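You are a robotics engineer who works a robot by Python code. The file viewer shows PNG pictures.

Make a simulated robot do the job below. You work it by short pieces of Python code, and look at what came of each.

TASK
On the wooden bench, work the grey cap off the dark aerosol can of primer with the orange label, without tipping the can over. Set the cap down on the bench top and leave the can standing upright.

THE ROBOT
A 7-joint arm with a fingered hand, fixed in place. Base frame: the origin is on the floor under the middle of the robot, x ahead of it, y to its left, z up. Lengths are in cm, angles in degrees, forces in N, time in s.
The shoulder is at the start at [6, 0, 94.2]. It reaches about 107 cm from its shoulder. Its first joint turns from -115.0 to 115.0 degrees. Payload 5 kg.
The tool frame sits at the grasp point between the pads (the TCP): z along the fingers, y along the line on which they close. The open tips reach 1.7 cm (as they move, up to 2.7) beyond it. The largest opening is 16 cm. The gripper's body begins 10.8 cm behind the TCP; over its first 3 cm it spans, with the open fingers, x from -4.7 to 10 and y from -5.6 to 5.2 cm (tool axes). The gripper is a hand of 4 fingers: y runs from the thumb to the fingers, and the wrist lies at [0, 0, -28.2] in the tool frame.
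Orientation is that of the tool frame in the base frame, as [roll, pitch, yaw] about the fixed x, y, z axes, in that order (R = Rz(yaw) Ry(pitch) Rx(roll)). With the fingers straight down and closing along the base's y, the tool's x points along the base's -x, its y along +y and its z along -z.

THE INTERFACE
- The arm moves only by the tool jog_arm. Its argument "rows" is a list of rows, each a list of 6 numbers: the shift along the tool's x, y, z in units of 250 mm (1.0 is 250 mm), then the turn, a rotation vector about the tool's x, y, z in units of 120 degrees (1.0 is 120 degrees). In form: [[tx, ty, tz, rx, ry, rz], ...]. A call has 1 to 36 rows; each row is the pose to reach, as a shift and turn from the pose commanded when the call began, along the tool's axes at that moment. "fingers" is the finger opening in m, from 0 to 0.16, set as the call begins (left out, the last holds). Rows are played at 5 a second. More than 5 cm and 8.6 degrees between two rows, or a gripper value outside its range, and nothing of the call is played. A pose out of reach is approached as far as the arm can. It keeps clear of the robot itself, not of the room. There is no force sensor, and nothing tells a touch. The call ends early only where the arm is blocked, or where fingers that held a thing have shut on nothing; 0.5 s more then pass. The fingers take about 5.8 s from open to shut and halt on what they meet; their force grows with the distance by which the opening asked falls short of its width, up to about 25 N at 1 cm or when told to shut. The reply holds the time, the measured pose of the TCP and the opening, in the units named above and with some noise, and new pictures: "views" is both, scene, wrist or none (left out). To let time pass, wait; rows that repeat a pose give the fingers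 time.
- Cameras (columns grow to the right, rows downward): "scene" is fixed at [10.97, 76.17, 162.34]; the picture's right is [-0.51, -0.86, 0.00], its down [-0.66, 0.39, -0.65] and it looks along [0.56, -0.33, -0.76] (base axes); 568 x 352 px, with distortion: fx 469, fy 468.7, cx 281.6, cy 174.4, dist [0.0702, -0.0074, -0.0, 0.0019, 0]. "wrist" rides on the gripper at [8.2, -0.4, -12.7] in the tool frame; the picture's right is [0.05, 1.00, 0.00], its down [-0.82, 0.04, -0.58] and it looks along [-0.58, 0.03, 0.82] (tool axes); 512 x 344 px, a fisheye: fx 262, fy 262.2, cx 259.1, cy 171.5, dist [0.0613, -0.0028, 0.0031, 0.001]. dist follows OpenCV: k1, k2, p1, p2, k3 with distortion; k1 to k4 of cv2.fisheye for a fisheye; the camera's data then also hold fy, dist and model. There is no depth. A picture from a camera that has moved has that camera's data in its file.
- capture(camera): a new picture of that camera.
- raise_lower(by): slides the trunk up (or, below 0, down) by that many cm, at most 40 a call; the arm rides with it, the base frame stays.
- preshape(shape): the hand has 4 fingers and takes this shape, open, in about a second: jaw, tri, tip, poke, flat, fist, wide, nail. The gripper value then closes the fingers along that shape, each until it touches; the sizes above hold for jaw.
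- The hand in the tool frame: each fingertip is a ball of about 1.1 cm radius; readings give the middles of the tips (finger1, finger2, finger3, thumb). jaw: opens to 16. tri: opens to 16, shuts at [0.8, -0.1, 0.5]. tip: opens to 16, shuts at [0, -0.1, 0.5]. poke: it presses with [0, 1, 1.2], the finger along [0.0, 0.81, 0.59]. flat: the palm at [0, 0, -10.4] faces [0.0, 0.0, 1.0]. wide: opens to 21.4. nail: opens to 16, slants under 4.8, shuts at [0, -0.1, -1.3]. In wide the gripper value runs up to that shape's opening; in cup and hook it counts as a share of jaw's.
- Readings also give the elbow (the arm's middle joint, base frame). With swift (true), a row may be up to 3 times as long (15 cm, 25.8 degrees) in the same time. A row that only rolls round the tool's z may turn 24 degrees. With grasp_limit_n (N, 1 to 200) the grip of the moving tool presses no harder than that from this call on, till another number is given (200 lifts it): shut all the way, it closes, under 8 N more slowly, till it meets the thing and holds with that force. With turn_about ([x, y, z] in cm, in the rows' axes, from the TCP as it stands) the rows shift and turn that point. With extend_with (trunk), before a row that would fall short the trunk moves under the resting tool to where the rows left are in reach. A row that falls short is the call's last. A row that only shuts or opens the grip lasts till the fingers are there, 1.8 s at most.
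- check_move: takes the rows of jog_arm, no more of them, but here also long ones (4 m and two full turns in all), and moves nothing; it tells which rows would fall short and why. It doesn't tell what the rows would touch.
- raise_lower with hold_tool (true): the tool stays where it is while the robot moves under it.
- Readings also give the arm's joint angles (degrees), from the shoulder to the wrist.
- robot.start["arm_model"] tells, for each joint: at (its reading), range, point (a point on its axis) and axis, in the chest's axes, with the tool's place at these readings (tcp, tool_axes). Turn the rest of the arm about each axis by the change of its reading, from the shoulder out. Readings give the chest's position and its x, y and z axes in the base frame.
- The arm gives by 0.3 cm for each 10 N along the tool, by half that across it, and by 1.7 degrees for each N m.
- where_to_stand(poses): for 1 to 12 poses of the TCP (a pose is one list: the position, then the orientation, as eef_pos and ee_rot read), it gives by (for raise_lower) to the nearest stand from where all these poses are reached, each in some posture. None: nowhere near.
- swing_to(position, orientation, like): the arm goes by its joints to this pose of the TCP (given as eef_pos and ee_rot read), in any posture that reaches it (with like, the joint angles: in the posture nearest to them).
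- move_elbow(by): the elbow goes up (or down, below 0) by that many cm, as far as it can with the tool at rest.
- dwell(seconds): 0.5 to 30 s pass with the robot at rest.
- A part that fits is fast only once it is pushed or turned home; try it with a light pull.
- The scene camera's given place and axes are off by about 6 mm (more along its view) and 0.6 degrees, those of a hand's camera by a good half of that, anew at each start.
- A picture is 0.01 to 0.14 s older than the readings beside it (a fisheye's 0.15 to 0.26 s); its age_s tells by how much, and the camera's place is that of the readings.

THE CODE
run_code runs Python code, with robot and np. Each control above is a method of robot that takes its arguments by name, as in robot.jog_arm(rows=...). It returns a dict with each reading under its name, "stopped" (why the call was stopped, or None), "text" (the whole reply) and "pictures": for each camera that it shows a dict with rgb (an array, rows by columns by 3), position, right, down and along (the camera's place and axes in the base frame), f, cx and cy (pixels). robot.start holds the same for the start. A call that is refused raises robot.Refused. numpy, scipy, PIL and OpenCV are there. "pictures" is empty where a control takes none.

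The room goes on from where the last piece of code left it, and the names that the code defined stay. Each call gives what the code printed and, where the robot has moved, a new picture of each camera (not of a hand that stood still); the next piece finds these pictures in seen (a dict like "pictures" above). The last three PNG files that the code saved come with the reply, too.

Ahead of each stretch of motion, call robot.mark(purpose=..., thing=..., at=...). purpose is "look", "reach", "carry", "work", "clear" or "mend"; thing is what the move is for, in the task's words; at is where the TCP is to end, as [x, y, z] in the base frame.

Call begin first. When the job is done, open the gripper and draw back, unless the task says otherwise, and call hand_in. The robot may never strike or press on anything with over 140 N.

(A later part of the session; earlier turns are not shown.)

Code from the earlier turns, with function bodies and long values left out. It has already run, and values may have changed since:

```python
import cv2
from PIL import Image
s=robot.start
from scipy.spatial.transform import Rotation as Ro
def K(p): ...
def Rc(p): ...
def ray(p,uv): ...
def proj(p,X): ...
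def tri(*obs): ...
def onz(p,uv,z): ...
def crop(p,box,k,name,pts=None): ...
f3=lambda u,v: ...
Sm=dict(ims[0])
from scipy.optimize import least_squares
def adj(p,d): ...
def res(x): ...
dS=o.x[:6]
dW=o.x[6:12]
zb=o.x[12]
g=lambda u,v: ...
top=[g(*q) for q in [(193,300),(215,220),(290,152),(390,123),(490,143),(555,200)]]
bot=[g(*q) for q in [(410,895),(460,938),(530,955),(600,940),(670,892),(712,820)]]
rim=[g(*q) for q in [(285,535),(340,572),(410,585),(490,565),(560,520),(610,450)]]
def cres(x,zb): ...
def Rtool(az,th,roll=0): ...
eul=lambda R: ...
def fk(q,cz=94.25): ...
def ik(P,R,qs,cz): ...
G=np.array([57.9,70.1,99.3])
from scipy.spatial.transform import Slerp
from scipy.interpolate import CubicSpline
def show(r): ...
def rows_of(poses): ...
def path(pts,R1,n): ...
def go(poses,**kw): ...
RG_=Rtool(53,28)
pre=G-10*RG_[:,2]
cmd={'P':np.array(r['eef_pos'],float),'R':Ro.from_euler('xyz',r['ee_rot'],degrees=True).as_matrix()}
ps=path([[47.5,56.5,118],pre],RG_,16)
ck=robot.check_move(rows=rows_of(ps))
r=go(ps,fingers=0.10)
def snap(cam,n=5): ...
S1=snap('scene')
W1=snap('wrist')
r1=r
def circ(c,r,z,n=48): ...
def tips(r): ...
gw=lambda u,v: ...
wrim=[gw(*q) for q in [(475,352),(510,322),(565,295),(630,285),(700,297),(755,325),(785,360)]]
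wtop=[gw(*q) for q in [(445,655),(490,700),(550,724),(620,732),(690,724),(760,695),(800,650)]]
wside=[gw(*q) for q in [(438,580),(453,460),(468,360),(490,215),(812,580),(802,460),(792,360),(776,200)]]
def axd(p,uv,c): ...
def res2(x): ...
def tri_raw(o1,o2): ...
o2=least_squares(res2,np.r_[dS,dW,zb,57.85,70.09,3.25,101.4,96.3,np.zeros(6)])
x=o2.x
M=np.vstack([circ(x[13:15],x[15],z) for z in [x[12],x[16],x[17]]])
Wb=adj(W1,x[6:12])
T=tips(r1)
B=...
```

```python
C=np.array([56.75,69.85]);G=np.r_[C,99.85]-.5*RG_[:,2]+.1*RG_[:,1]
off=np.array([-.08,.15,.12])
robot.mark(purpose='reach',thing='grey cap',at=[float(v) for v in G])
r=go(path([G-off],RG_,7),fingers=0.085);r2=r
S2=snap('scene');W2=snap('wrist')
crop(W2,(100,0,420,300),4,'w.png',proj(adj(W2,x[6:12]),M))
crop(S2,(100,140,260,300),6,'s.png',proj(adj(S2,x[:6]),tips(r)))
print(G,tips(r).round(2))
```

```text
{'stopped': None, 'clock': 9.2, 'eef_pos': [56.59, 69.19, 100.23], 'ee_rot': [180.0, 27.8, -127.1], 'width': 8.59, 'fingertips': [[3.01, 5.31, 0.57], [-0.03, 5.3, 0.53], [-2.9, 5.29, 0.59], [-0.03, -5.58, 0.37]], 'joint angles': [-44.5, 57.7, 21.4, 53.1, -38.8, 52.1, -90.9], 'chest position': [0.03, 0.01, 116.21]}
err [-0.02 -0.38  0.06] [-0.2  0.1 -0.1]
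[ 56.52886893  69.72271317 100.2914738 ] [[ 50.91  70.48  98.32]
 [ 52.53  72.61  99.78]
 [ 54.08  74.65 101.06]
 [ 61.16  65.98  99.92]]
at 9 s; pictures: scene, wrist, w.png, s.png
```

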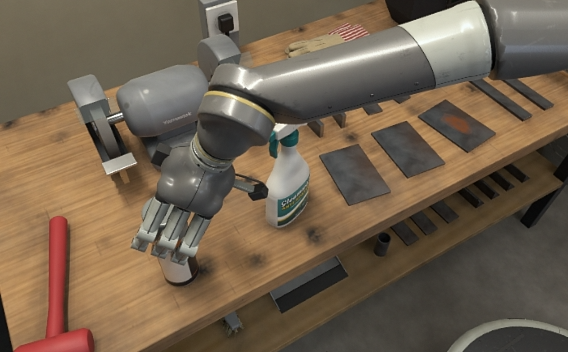

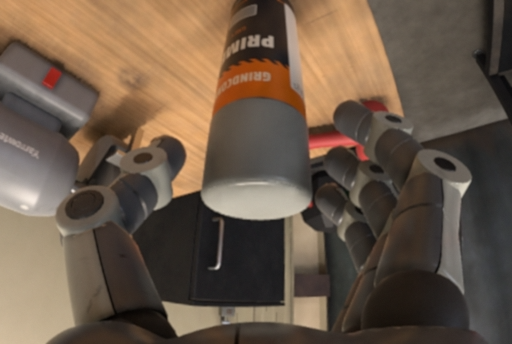

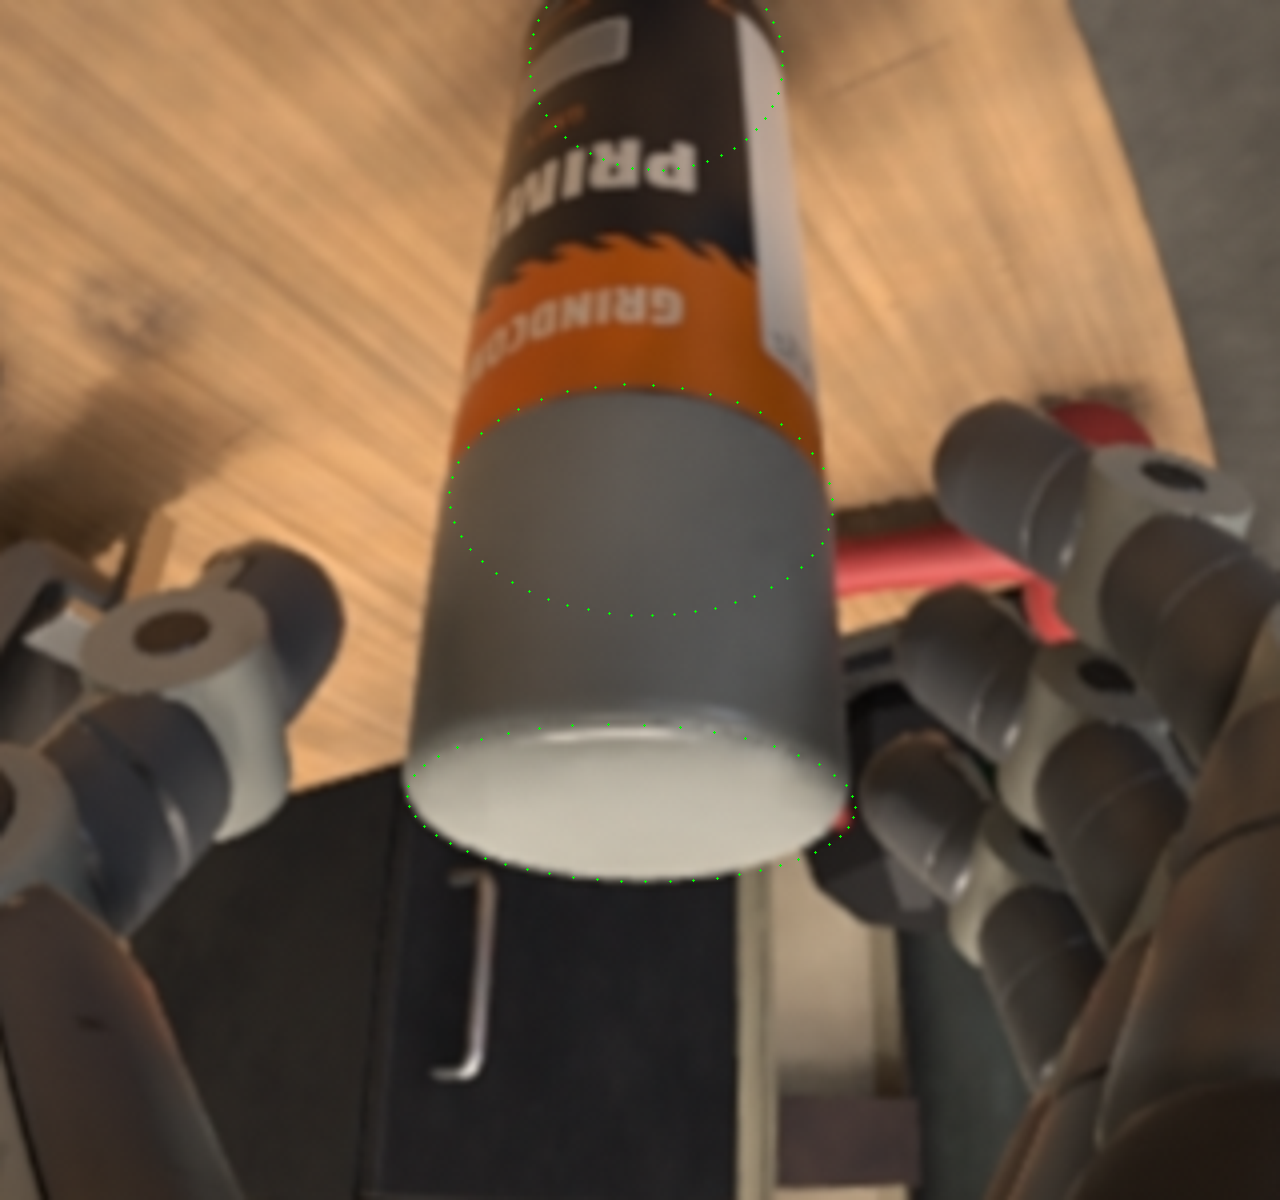

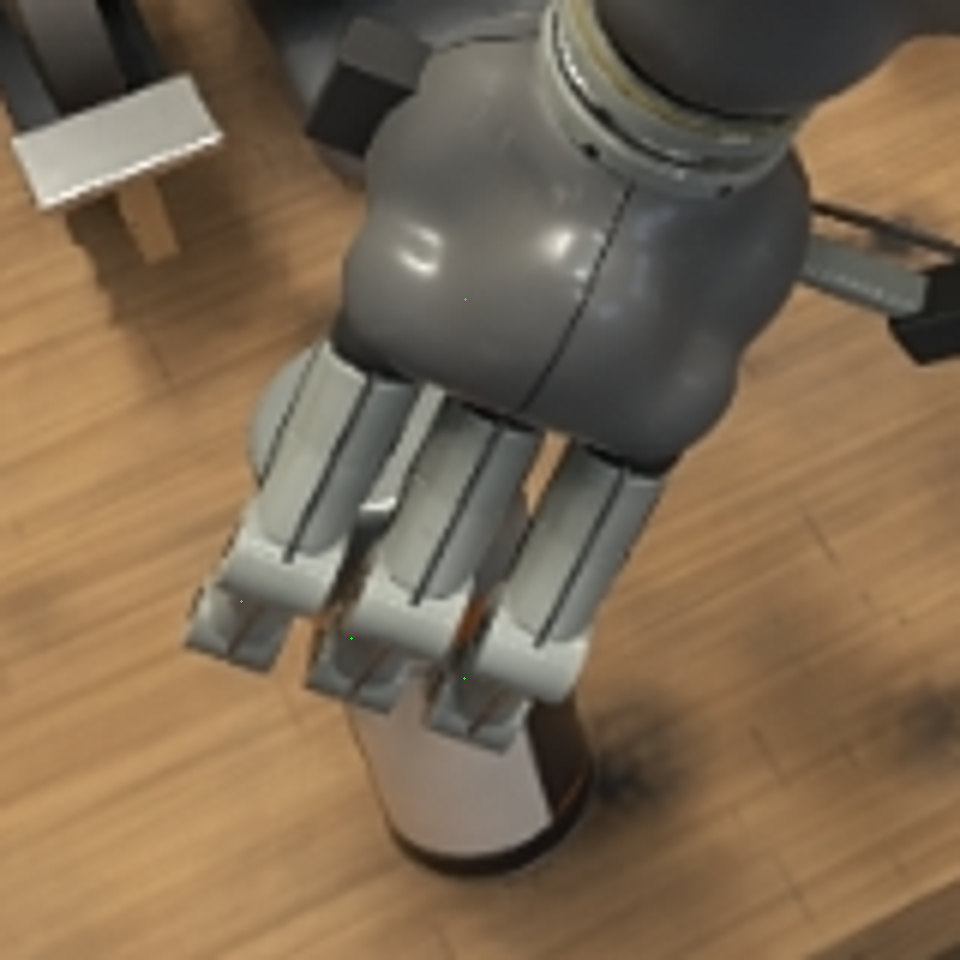

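```python
Pg=cmd['P']+[-.08,.35,0]
r=go([(Pg,RG_)]*7,fingers=0.0);r3=r
S3=snap('scene');W3=snap('wrist')
crop(W3,(100,0,420,300),4,'w.png',proj(adj(W3,x[6:12]),M))
crop(S3,(100,140,260,300),6,'s.png',proj(adj(S3,x[:6]),M[:48]))
print(G,tips(r).round(2))
```

```text
{'stopped': None, 'clock': 11.0, 'eef_pos': [56.56, 69.8, 100.11], 'ee_rot': [180.0, 27.8, -127.1], 'width': 5.73, 'fingertips': [[2.99, 3.05, 0.64], [-0.04, 4.13, 0.51], [-3.02, 3.17, 0.73], [0.03, -4.73, 0.47]], 'joint angles': [-44.9, 58.3, 21.3, 52.0, -39.0, 52.6, -91.1], 'chest position': [0.04, 0.02, 116.21]}
err [ 0.03 -0.12 -0.06] [-0.2  0.1 -0.1]
[ 56.52886893  69.72271317 100.2914738 ] [[ 52.71  69.77  98.15]
 [ 53.43  72.51  99.68]
 [ 55.85  74.11 100.87]
 [ 60.45  67.1   99.68]]
at 11 s; pictures: scene, wrist, w.png, s.png
```

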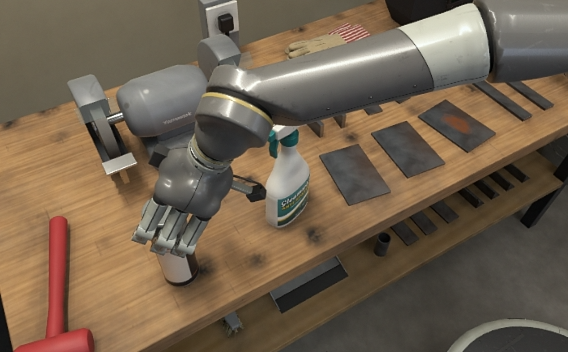

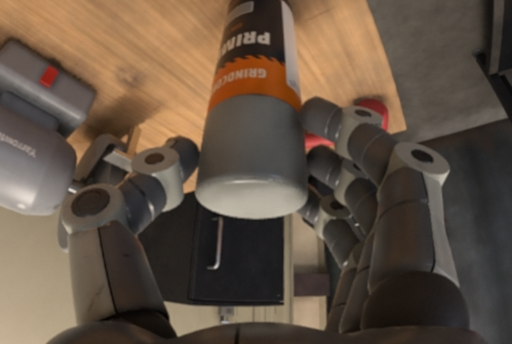

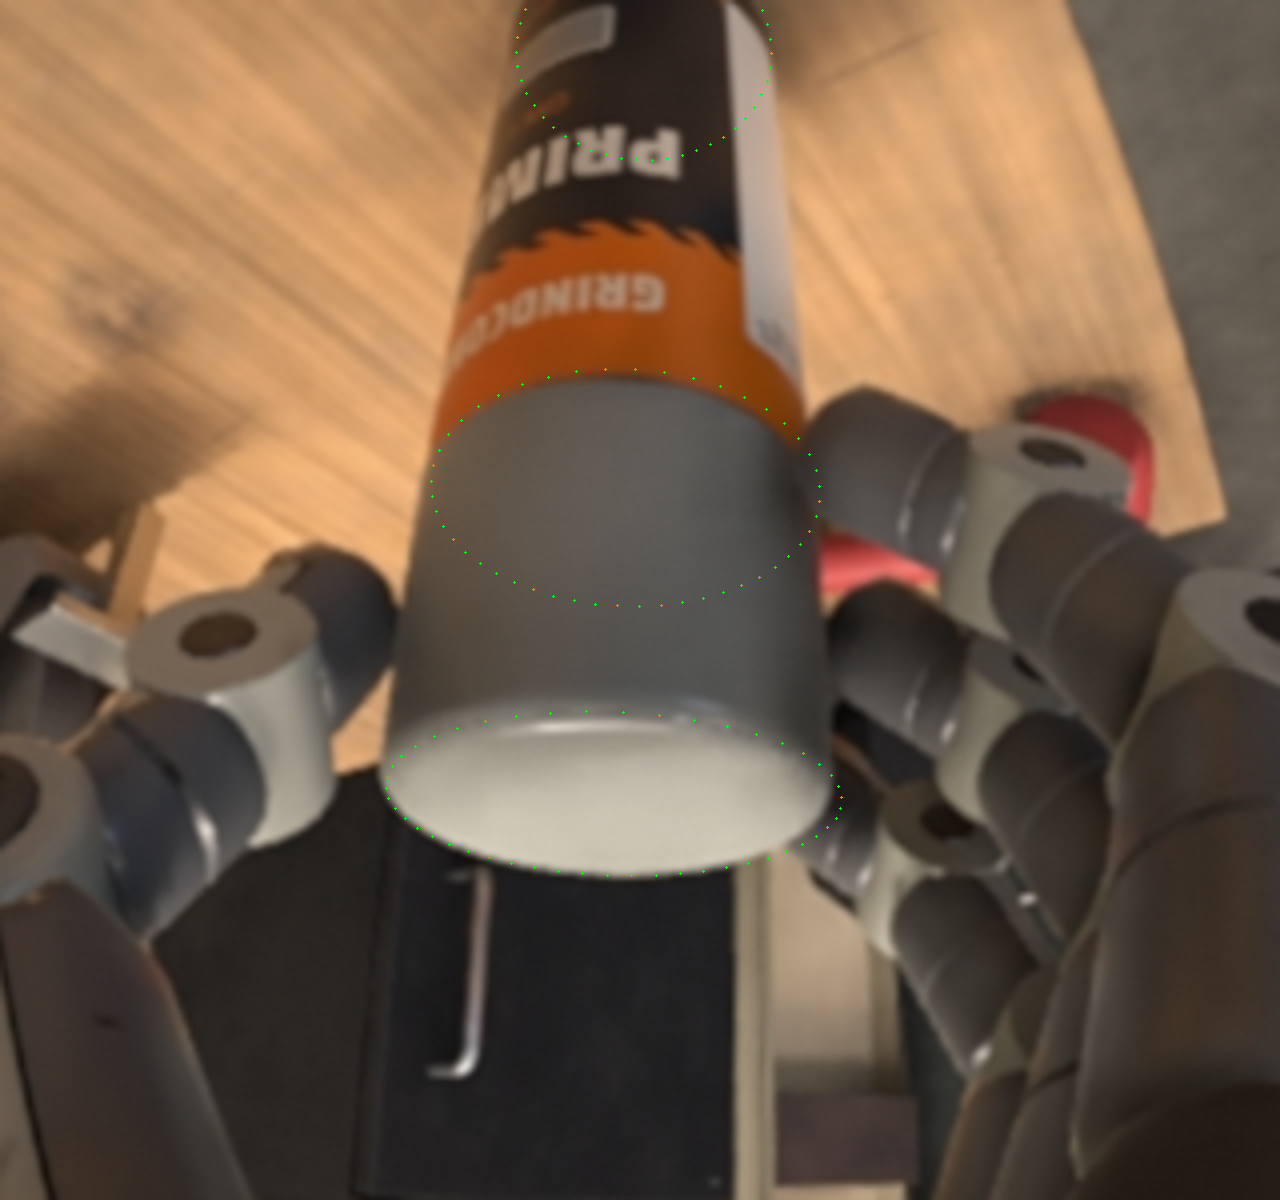

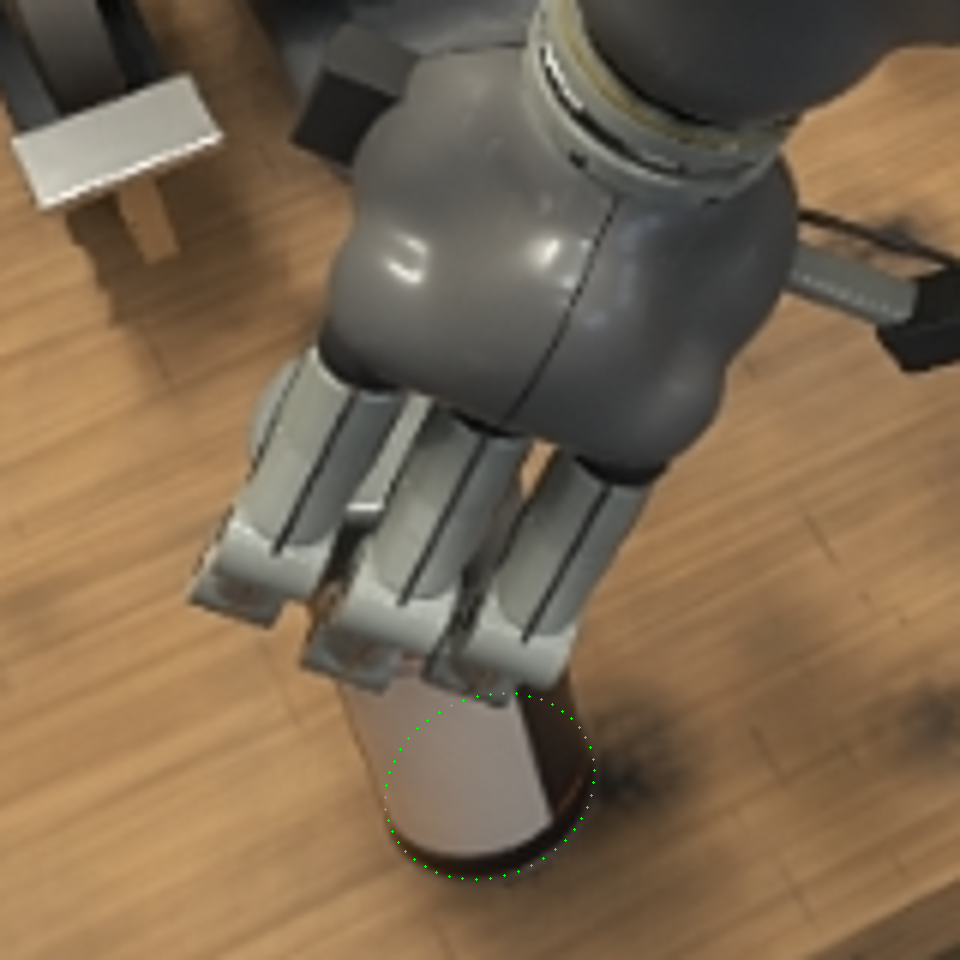

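```python
robot.mark(purpose='work',thing='grey cap',at=[float(v) for v in Pg+[0,0,1.2]])
r=go([(Pg+[0,0,.2*i],RG_) for i in range(1,7)]);r4=r
S4=snap('scene');W4=snap('wrist')
crop(W4,(100,0,420,300),4,'w.png',proj(adj(W4,x[6:12]),M))
crop(S4,(100,140,260,300),6,'s.png',proj(adj(S4,x[:6]),M[:48]))
```

```text
{'stopped': None, 'clock': 12.5, 'eef_pos': [56.48, 69.82, 101.32], 'ee_rot': [180.0, 27.8, -127.1], 'width': 5.28, 'fingertips': [[3.02, 2.78, 0.58], [0.0, 3.96, 0.62], [-2.98, 2.9, 0.63], [0.02, -4.45, 0.31]], 'joint angles': [-45.1, 57.6, 21.4, 51.6, -39.0, 54.0, -91.8], 'chest position': [0.06, 0.05, 116.21]}
err [-0.05 -0.1  -0.05] [-0.2  0.1 -0.1]
at 13 s; pictures: scene, wrist, w.png, s.png
```

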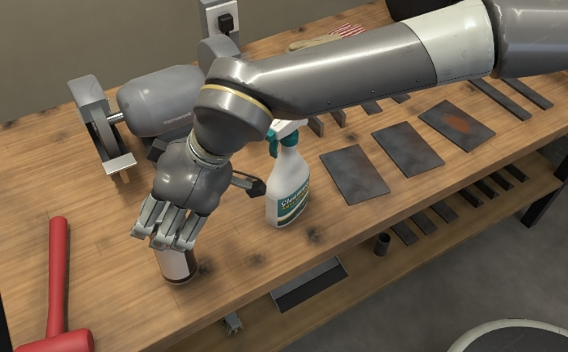

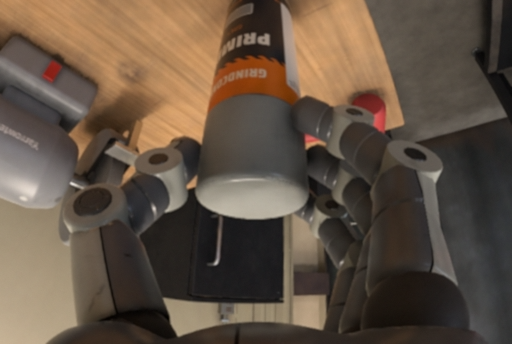

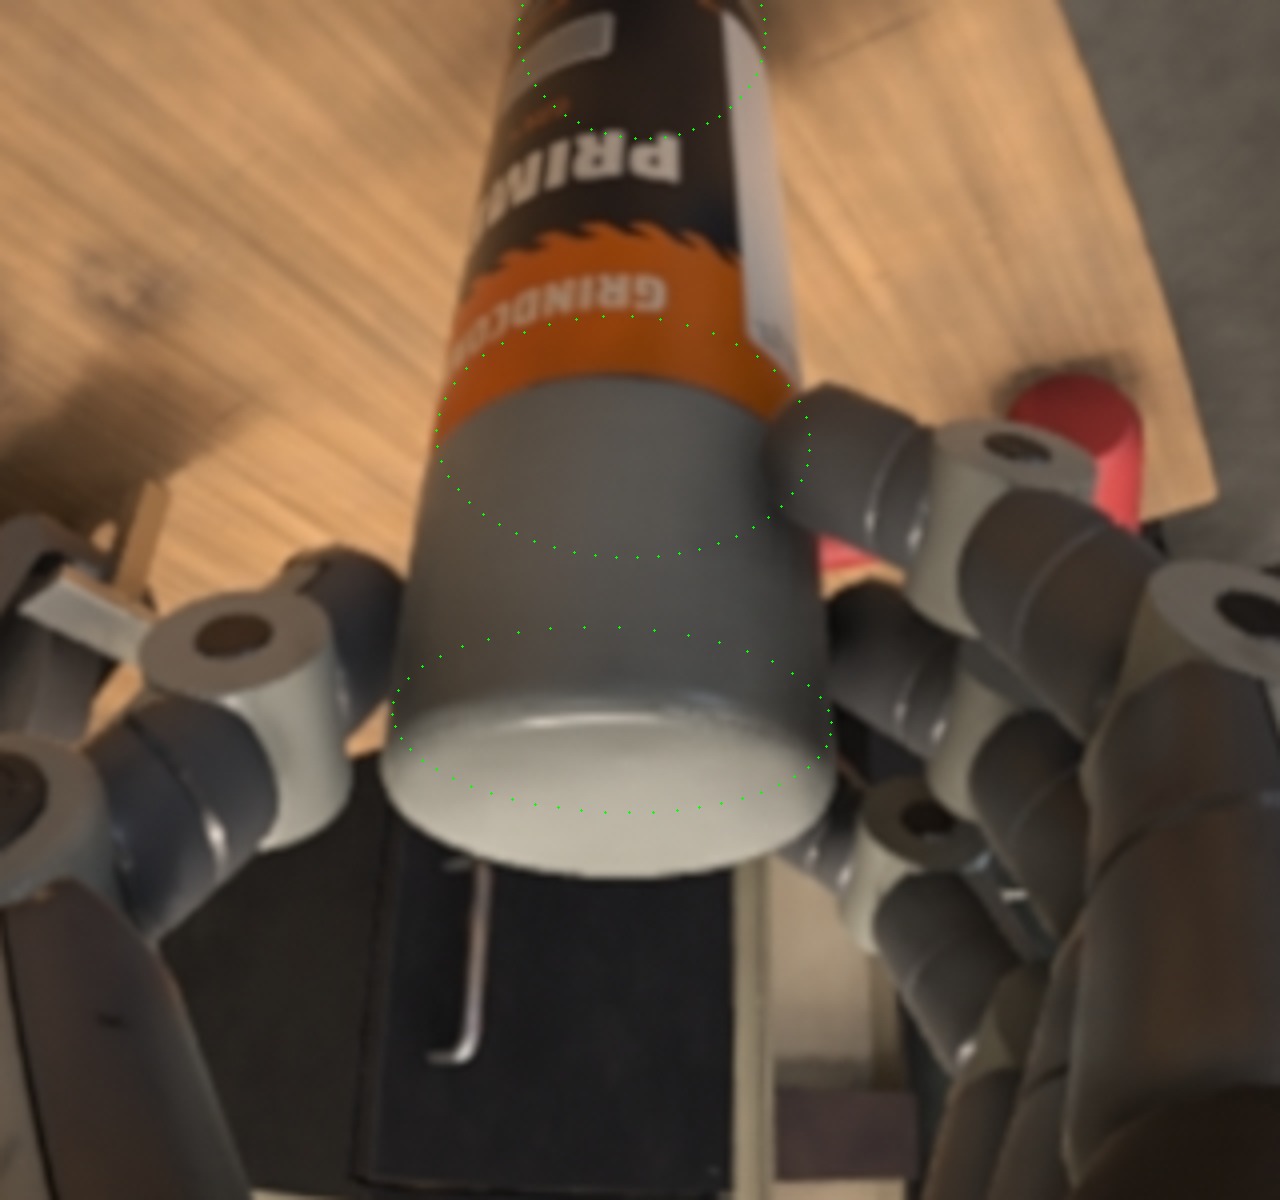

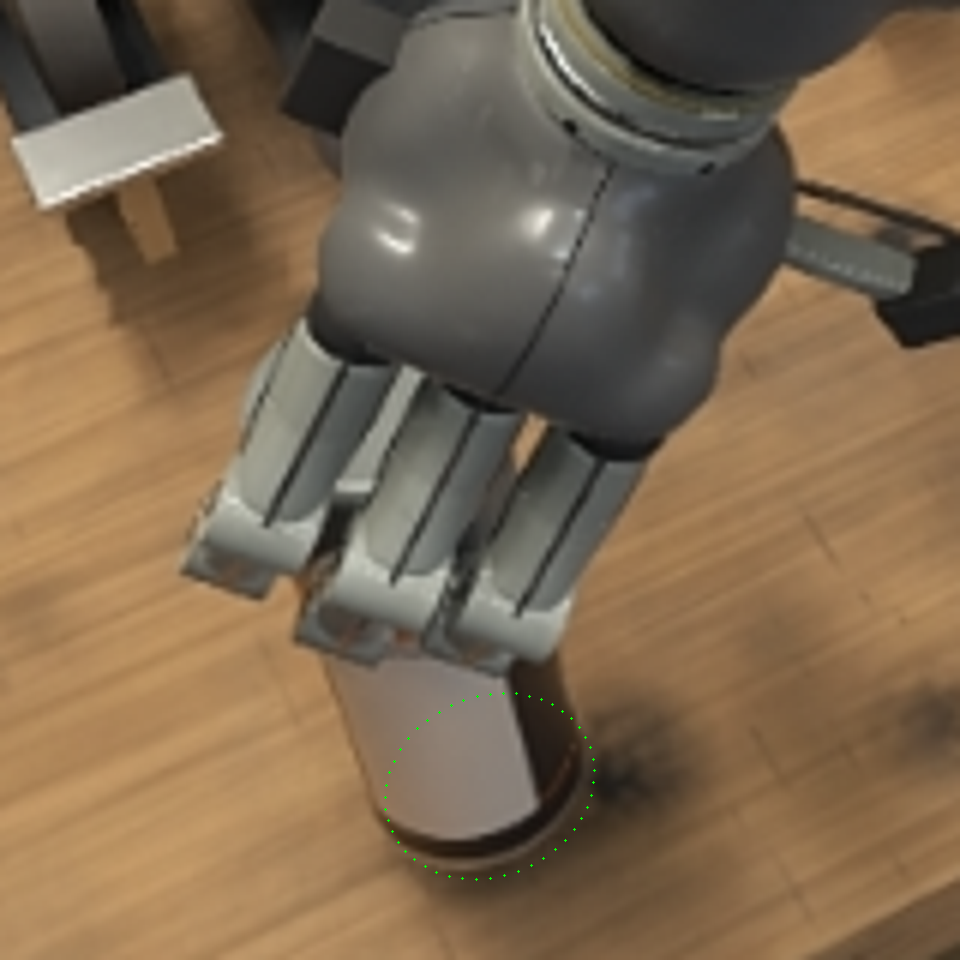

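```python
Y=RG_[:,1].copy();Hd=np.cross(Y,[0,0,1.]);print(Y,Hd)
def rock(a,dz,side=None):
    # a>0: the cap's top leans toward the fingers (+Y), the thumb's side rises
    side=np.sign(a) if side is None else side
    Hn=np.r_[C,97.4]+3.2*side*Y
    Rr=Ro.from_rotvec(np.cross([0,0,1.],Y)*np.radians(a)).as_matrix()
    return (Hn+Rr@(Pg-Hn)+[0,0,dz],Rr@RG_)
ps=[rock(0,d) for d in [.7,.25,-.1,-.35]]+[rock(a,-.35) for a in [1.5,3,4.5,6,7,8]]
robot.mark(purpose='work',thing='grey cap',at=[float(v) for v in ps[-1][0]])
r=go(ps)
def look():
    S=snap('scene');W=snap('wrist')
    crop(W,(100,0,420,300),4,'w.png',proj(adj(W,x[6:12]),M))
    crop(S,(100,140,260,300),6,'s.png',proj(adj(S,x[:6]),M[:48]));return S,W
S5,W5=look()
```

```text
[-7.98635510e-01  6.01815023e-01 -2.77555756e-17] [ 0.60181502  0.79863551 -0.        ]
{'stopped': None, 'clock': 15.0, 'eef_pos': [56.21, 69.94, 100.43], 'ee_rot': [-171.7, 27.8, -123.3], 'width': 5.35, 'fingertips': [[3.02, 2.78, 0.58], [0.0, 3.96, 0.62], [-2.98, 2.9, 0.63], [0.02, -4.45, 0.31]], 'joint angles': [-50.2, 57.6, 15.8, 52.1, -44.0, 53.6, -87.2], 'chest position': [0.02, 0.0, 116.2]}
err [ 0.01 -0.23  0.22] [ 0.4  0.5 -0.2]
at 15 s; pictures: scene, wrist, w.png, s.png
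```

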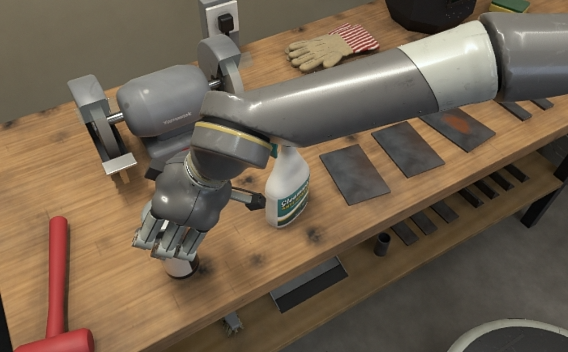

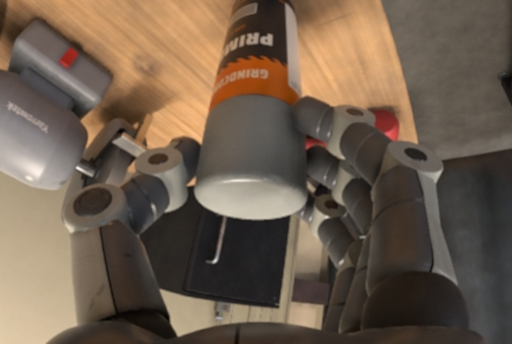

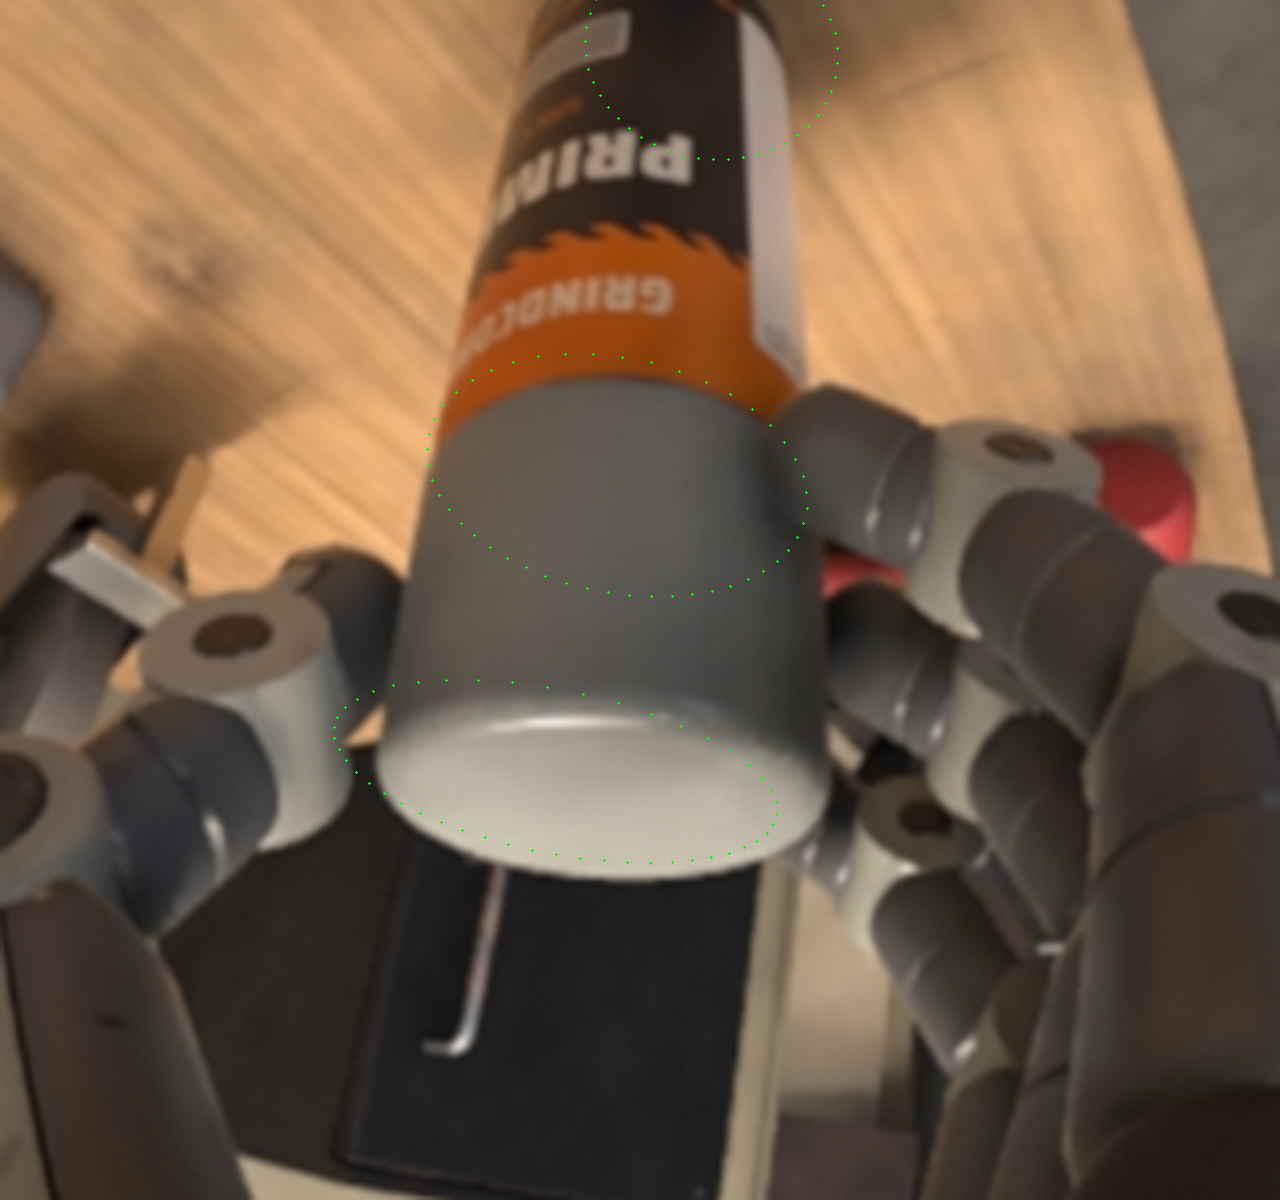

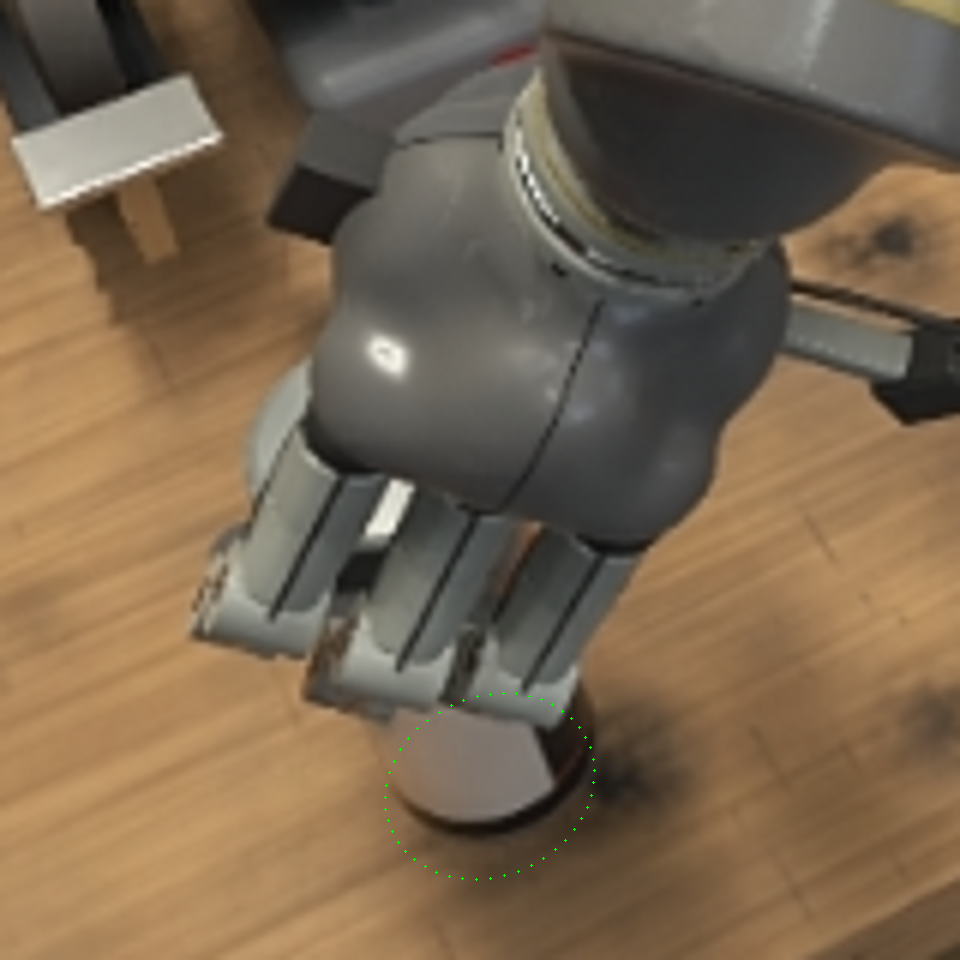

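```python
r5=r
for rr in [r1,r2,r3,r4,r5]:
    p,R,_=fk(np.array(rr['joint angles']),rr['chest position'][2]);Rm=Ro.from_euler('xyz',rr['ee_rot'],degrees=True).as_matrix()
    print((np.array(rr['eef_pos'])-p).round(2),np.degrees(Ro.from_matrix(Rm@R.T).as_rotvec()).round(2))
def shift(A,B,box):
    a=cv2.cvtColor(A['rgb'],cv2.COLOR_RGB2GRAY).astype(np.float32);b=cv2.cvtColor(B['rgb'],cv2.COLOR_RGB2GRAY).astype(np.float32)
    k=8;m=14;x0,y0,x1,y1=box;X0,Y0=max(x0-m,0),max(y0-m,0)
    t=cv2.resize(a[y0:y1,x0:x1],None,fx=k,fy=k,interpolation=cv2.INTER_CUBIC);im=cv2.resize(b[Y0:y1+m,X0:x1+m],None,fx=k,fy=k,interpolation=cv2.INTER_CUBIC)
    c=cv2.matchTemplate(im,t,cv2.TM_CCOEFF_NORMED);_,v,_,l=cv2.minMaxLoc(c);return round(X0+l[0]/k-x0,2),round(Y0+l[1]/k-y0,2),round(v,2)
BX=dict(box=(236,3,258,18),prim=(235,30,272,50),grind=(228,66,268,84),rimL=(205,98,228,116),rimM=(230,88,280,102),topL=(192,185,212,206),topM=(230,208,280,224))
for nm,b in BX.items(): print(nm,shift(W4,W3,b),shift(W4,W5,b))
def side(L,box,k,name):
    Image.fromarray(np.hstack([cv2.resize(w['rgb'][box[1]:box[3],box[0]:box[2]],None,fx=k,fy=k,interpolation=cv2.INTER_CUBIC) for w in L])).save(name)
side([W3,W4,W5],(185,0,325,230),4,'cmp.png')
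```

```text
[-0.    0.14 -0.16] [-0.12 -0.01  0.05]
[-0.03 -0.19 -0.08] [-0.09 -0.08  0.02]
[-0.08  0.07 -0.14] [-0.06  0.02 -0.  ]
[ 0.14  0.01 -0.06] [ 0.02 -0.09 -0.15]
[ 0.07 -0.11 -0.08] [-0.15  0.1  -0.09]
box (0.38, -2.0, 1.0) (4.0, -0.38, 0.99)
prim (-0.12, -1.0, 1.0) (2.88, 0.12, 0.99)
grind (-0.5, 0.0, 1.0) (1.5, 0.25, 0.97)
rimL (-0.25, 1.12, 1.0) (1.0, 0.0, 0.99)
rimM (-0.25, 0.5, 0.97) (1.38, 0.62, 0.81)
topL (0.62, 1.25, 0.96) (-1.62, -1.62, 0.99)
topM (0.12, -0.38, 1.0) (1.75, 0.5, 1.0)
at 15 s; pictures: cmp.png
```

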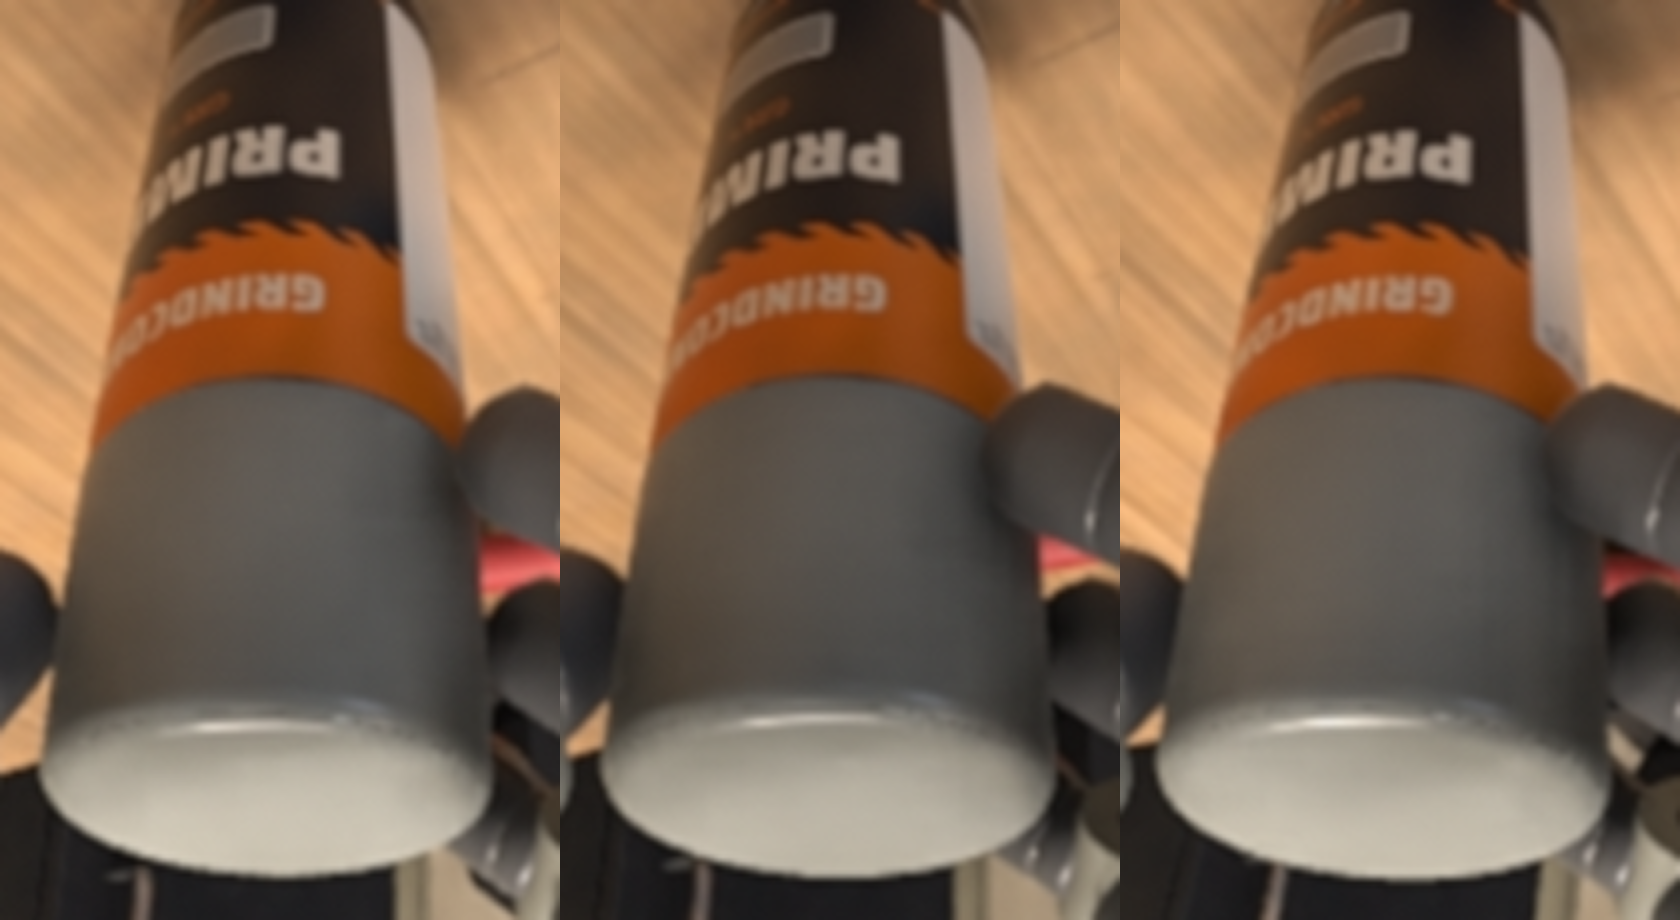

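```python
L=[robot.capture(camera='wrist') for i in range(4)]
print(L[0].keys());print(L[0]['text'])
for l in L: print(l.get('eef_pos'),l.get('ee_rot'),l['pictures']['wrist']['position'])
```

```text
dict_keys(['stopped', 'text', 'taken', 'pictures'])
taken
None None [ 47.68  60.   107.64]
None None [ 47.68  60.   107.64]
None None [ 47.68  60.   107.64]
None None [ 47.68  60.   107.64]
at 15 s; pictures: none, as the robot has not moved
```

```python
ps=[rock(a,d) for a,d in [(7,-.35),(5,-.35),(3,-.4),(1,-.5),(-1,-.65),(-2.5,-.75),(-4,-.8),(-5.5,-.8),(-7,-.8)]]
robot.mark(purpose='work',thing='grey cap',at=[float(v) for v in ps[-1][0]])
r=go(ps);r6=r
S6,W6=look()
for nm,b in BX.items(): print(nm,shift(W4,W6,b))
```

```text
{'stopped': None, 'clock': 17.1, 'eef_pos': [57.12, 69.49, 100.36], 'ee_rot': [173.8, 27.8, -129.8], 'width': 5.25, 'fingertips': [[3.02, 2.78, 0.58], [0.0, 3.96, 0.62], [-2.92, 2.99, 0.66], [0.02, -4.29, 0.27]], 'joint angles': [-40.9, 58.9, 25.3, 52.2, -35.2, 51.8, -94.2], 'chest position': [0.02, -0.03, 116.21]}
err [ 0.3  -0.21  0.59] [-1.  -1.2  0.1]
box (-6.38, -1.12, 0.99)
prim (-4.38, -0.62, 0.99)
grind (-2.0, 0.38, 0.98)
rimL (-1.62, -0.62, 0.99)
rimM (-1.5, 0.62, 0.94)
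topL (3.0, 3.38, 0.99)
topM (-3.0, 0.12, 1.0)
at 17 s; pictures: scene, wrist, w.png, s.png
```

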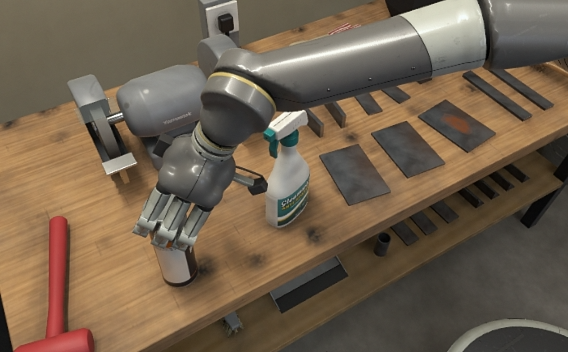

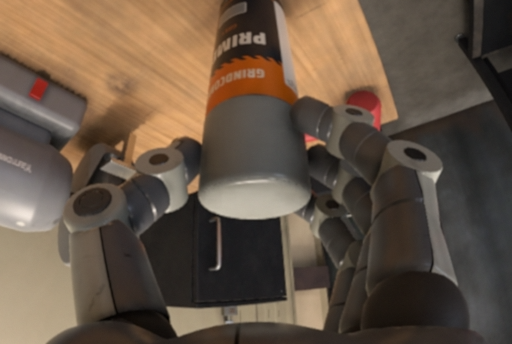

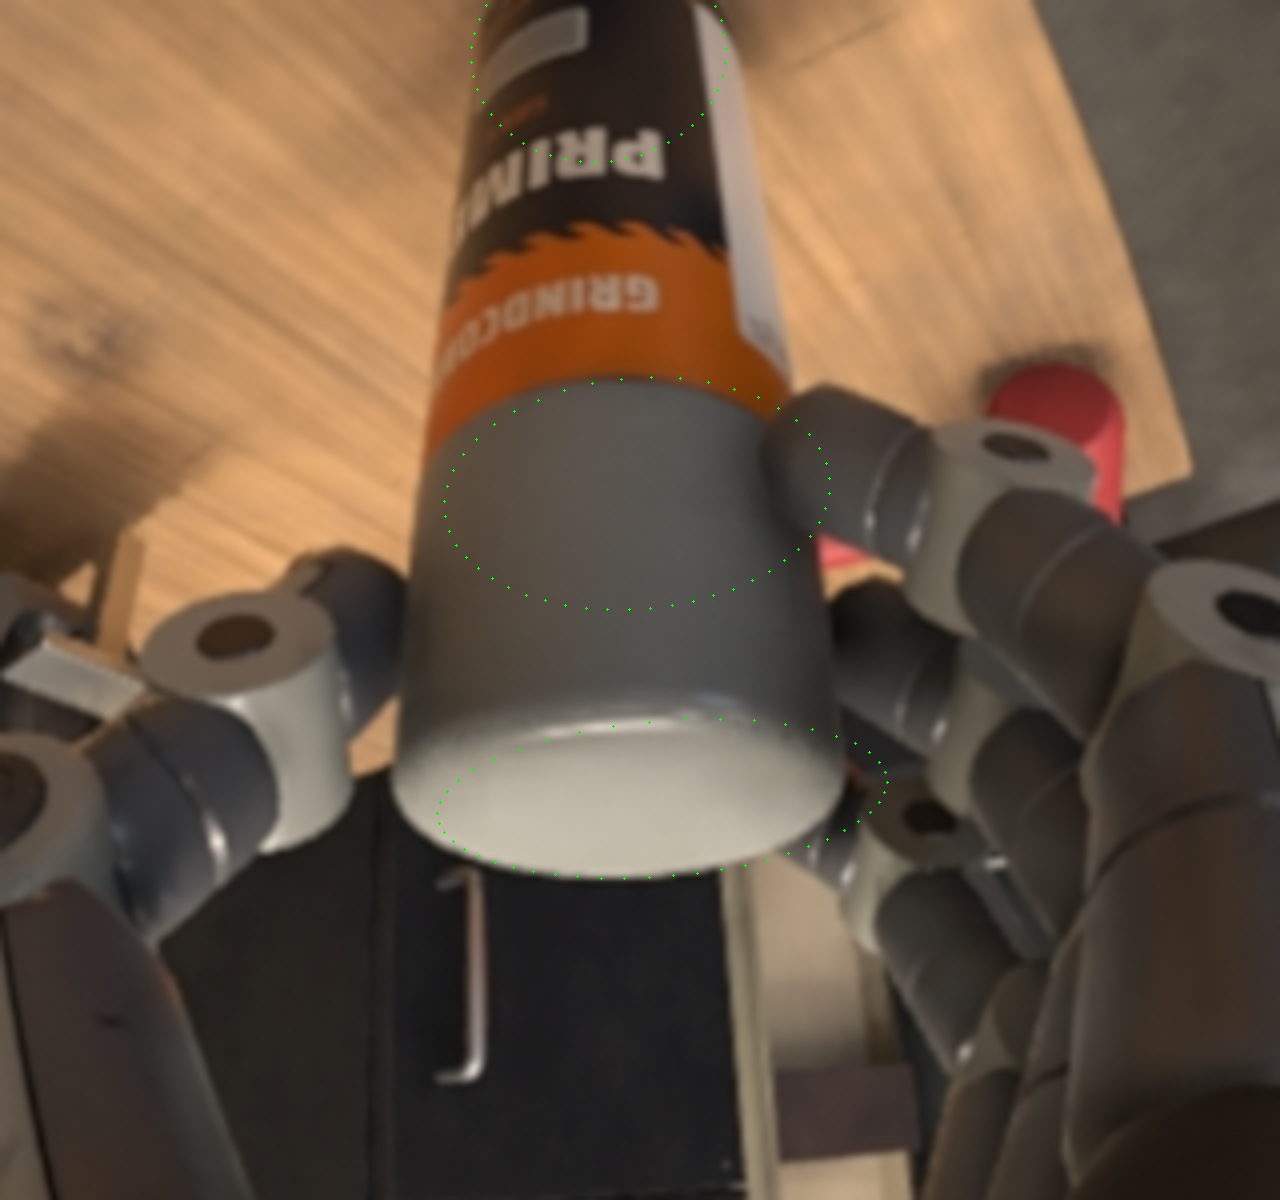

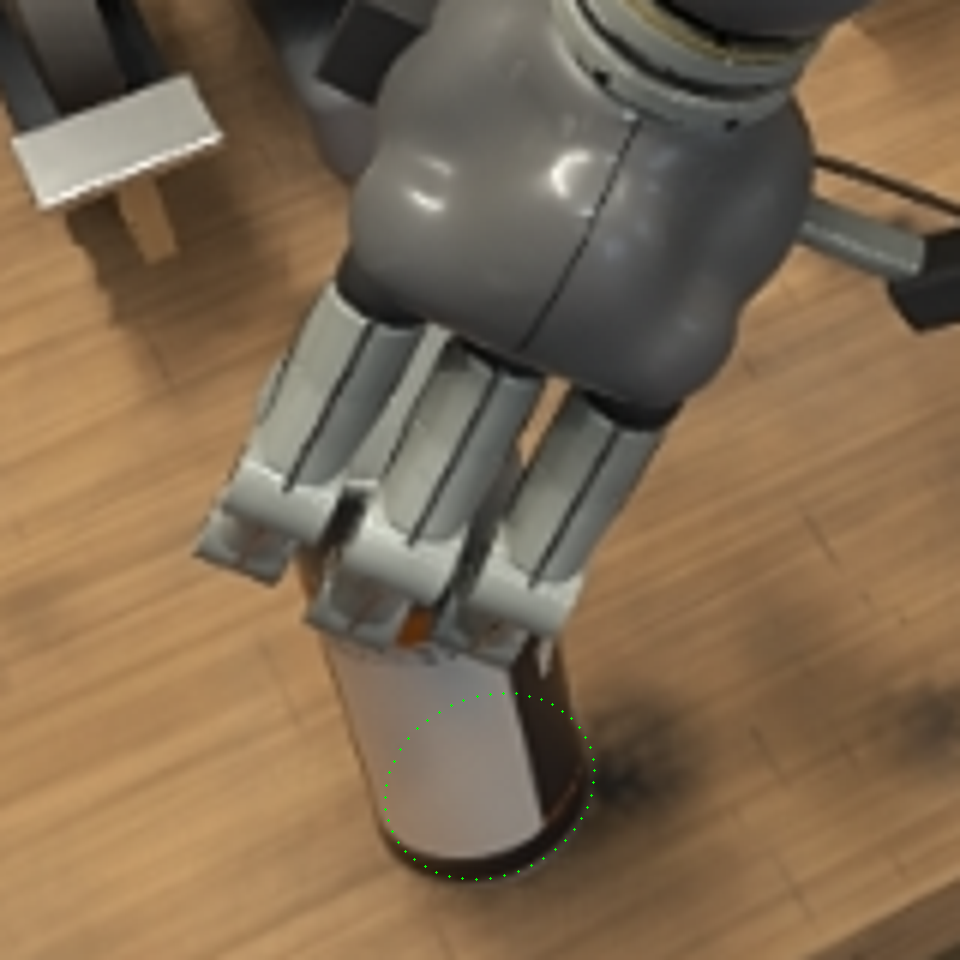

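```python
def pose(a,dz,tw=0):
    P,R=rock(a,dz);Rz=Ro.from_euler('z',tw,degrees=True).as_matrix();c=np.r_[C,0]
    return c+Rz@(P-c),Rz@R
ps=[pose(*v) for v in [(-4.5,-.65,0),(-2,-.6,-1),(0,-.6,-3),(.5,-.7,-6),(.5,-.7,-9),(.5,-.7,-12),(.5,-.7,-15)]]
robot.mark(purpose='work',thing='grey cap',at=[float(v) for v in ps[-1][0]])
r=go(ps);r7=r
S7,W7=look()
for nm,b in BX.items(): print(nm,shift(W4,W7,b))
```

```text
{'stopped': None, 'clock': 18.7, 'eef_pos': [56.49, 69.88, 100.16], 'ee_rot': [179.9, 28.1, -141.6], 'width': 5.29, 'fingertips': [[3.02, 2.78, 0.58], [0.0, 3.96, 0.62], [-3.04, 2.94, 0.63], [0.02, -4.38, 0.25]], 'joint angles': [-51.3, 58.5, 13.2, 50.0, -41.1, 55.3, -73.7], 'chest position': [-0.02, -0.04, 116.21]}
err [-0.05 -0.12  0.66] [0.5 0.3 0.4]
box (0.62, -2.25, 0.99)
prim (0.38, -1.0, 0.99)
grind (0.0, 0.25, 0.97)
rimL (0.12, -1.25, 1.0)
rimM (-3.75, 0.75, 0.8)
topL (8.38, 6.38, 0.63)
topM (0.0, 0.0, 0.99)
at 19 s; pictures: scene, wrist, w.png, s.png
```

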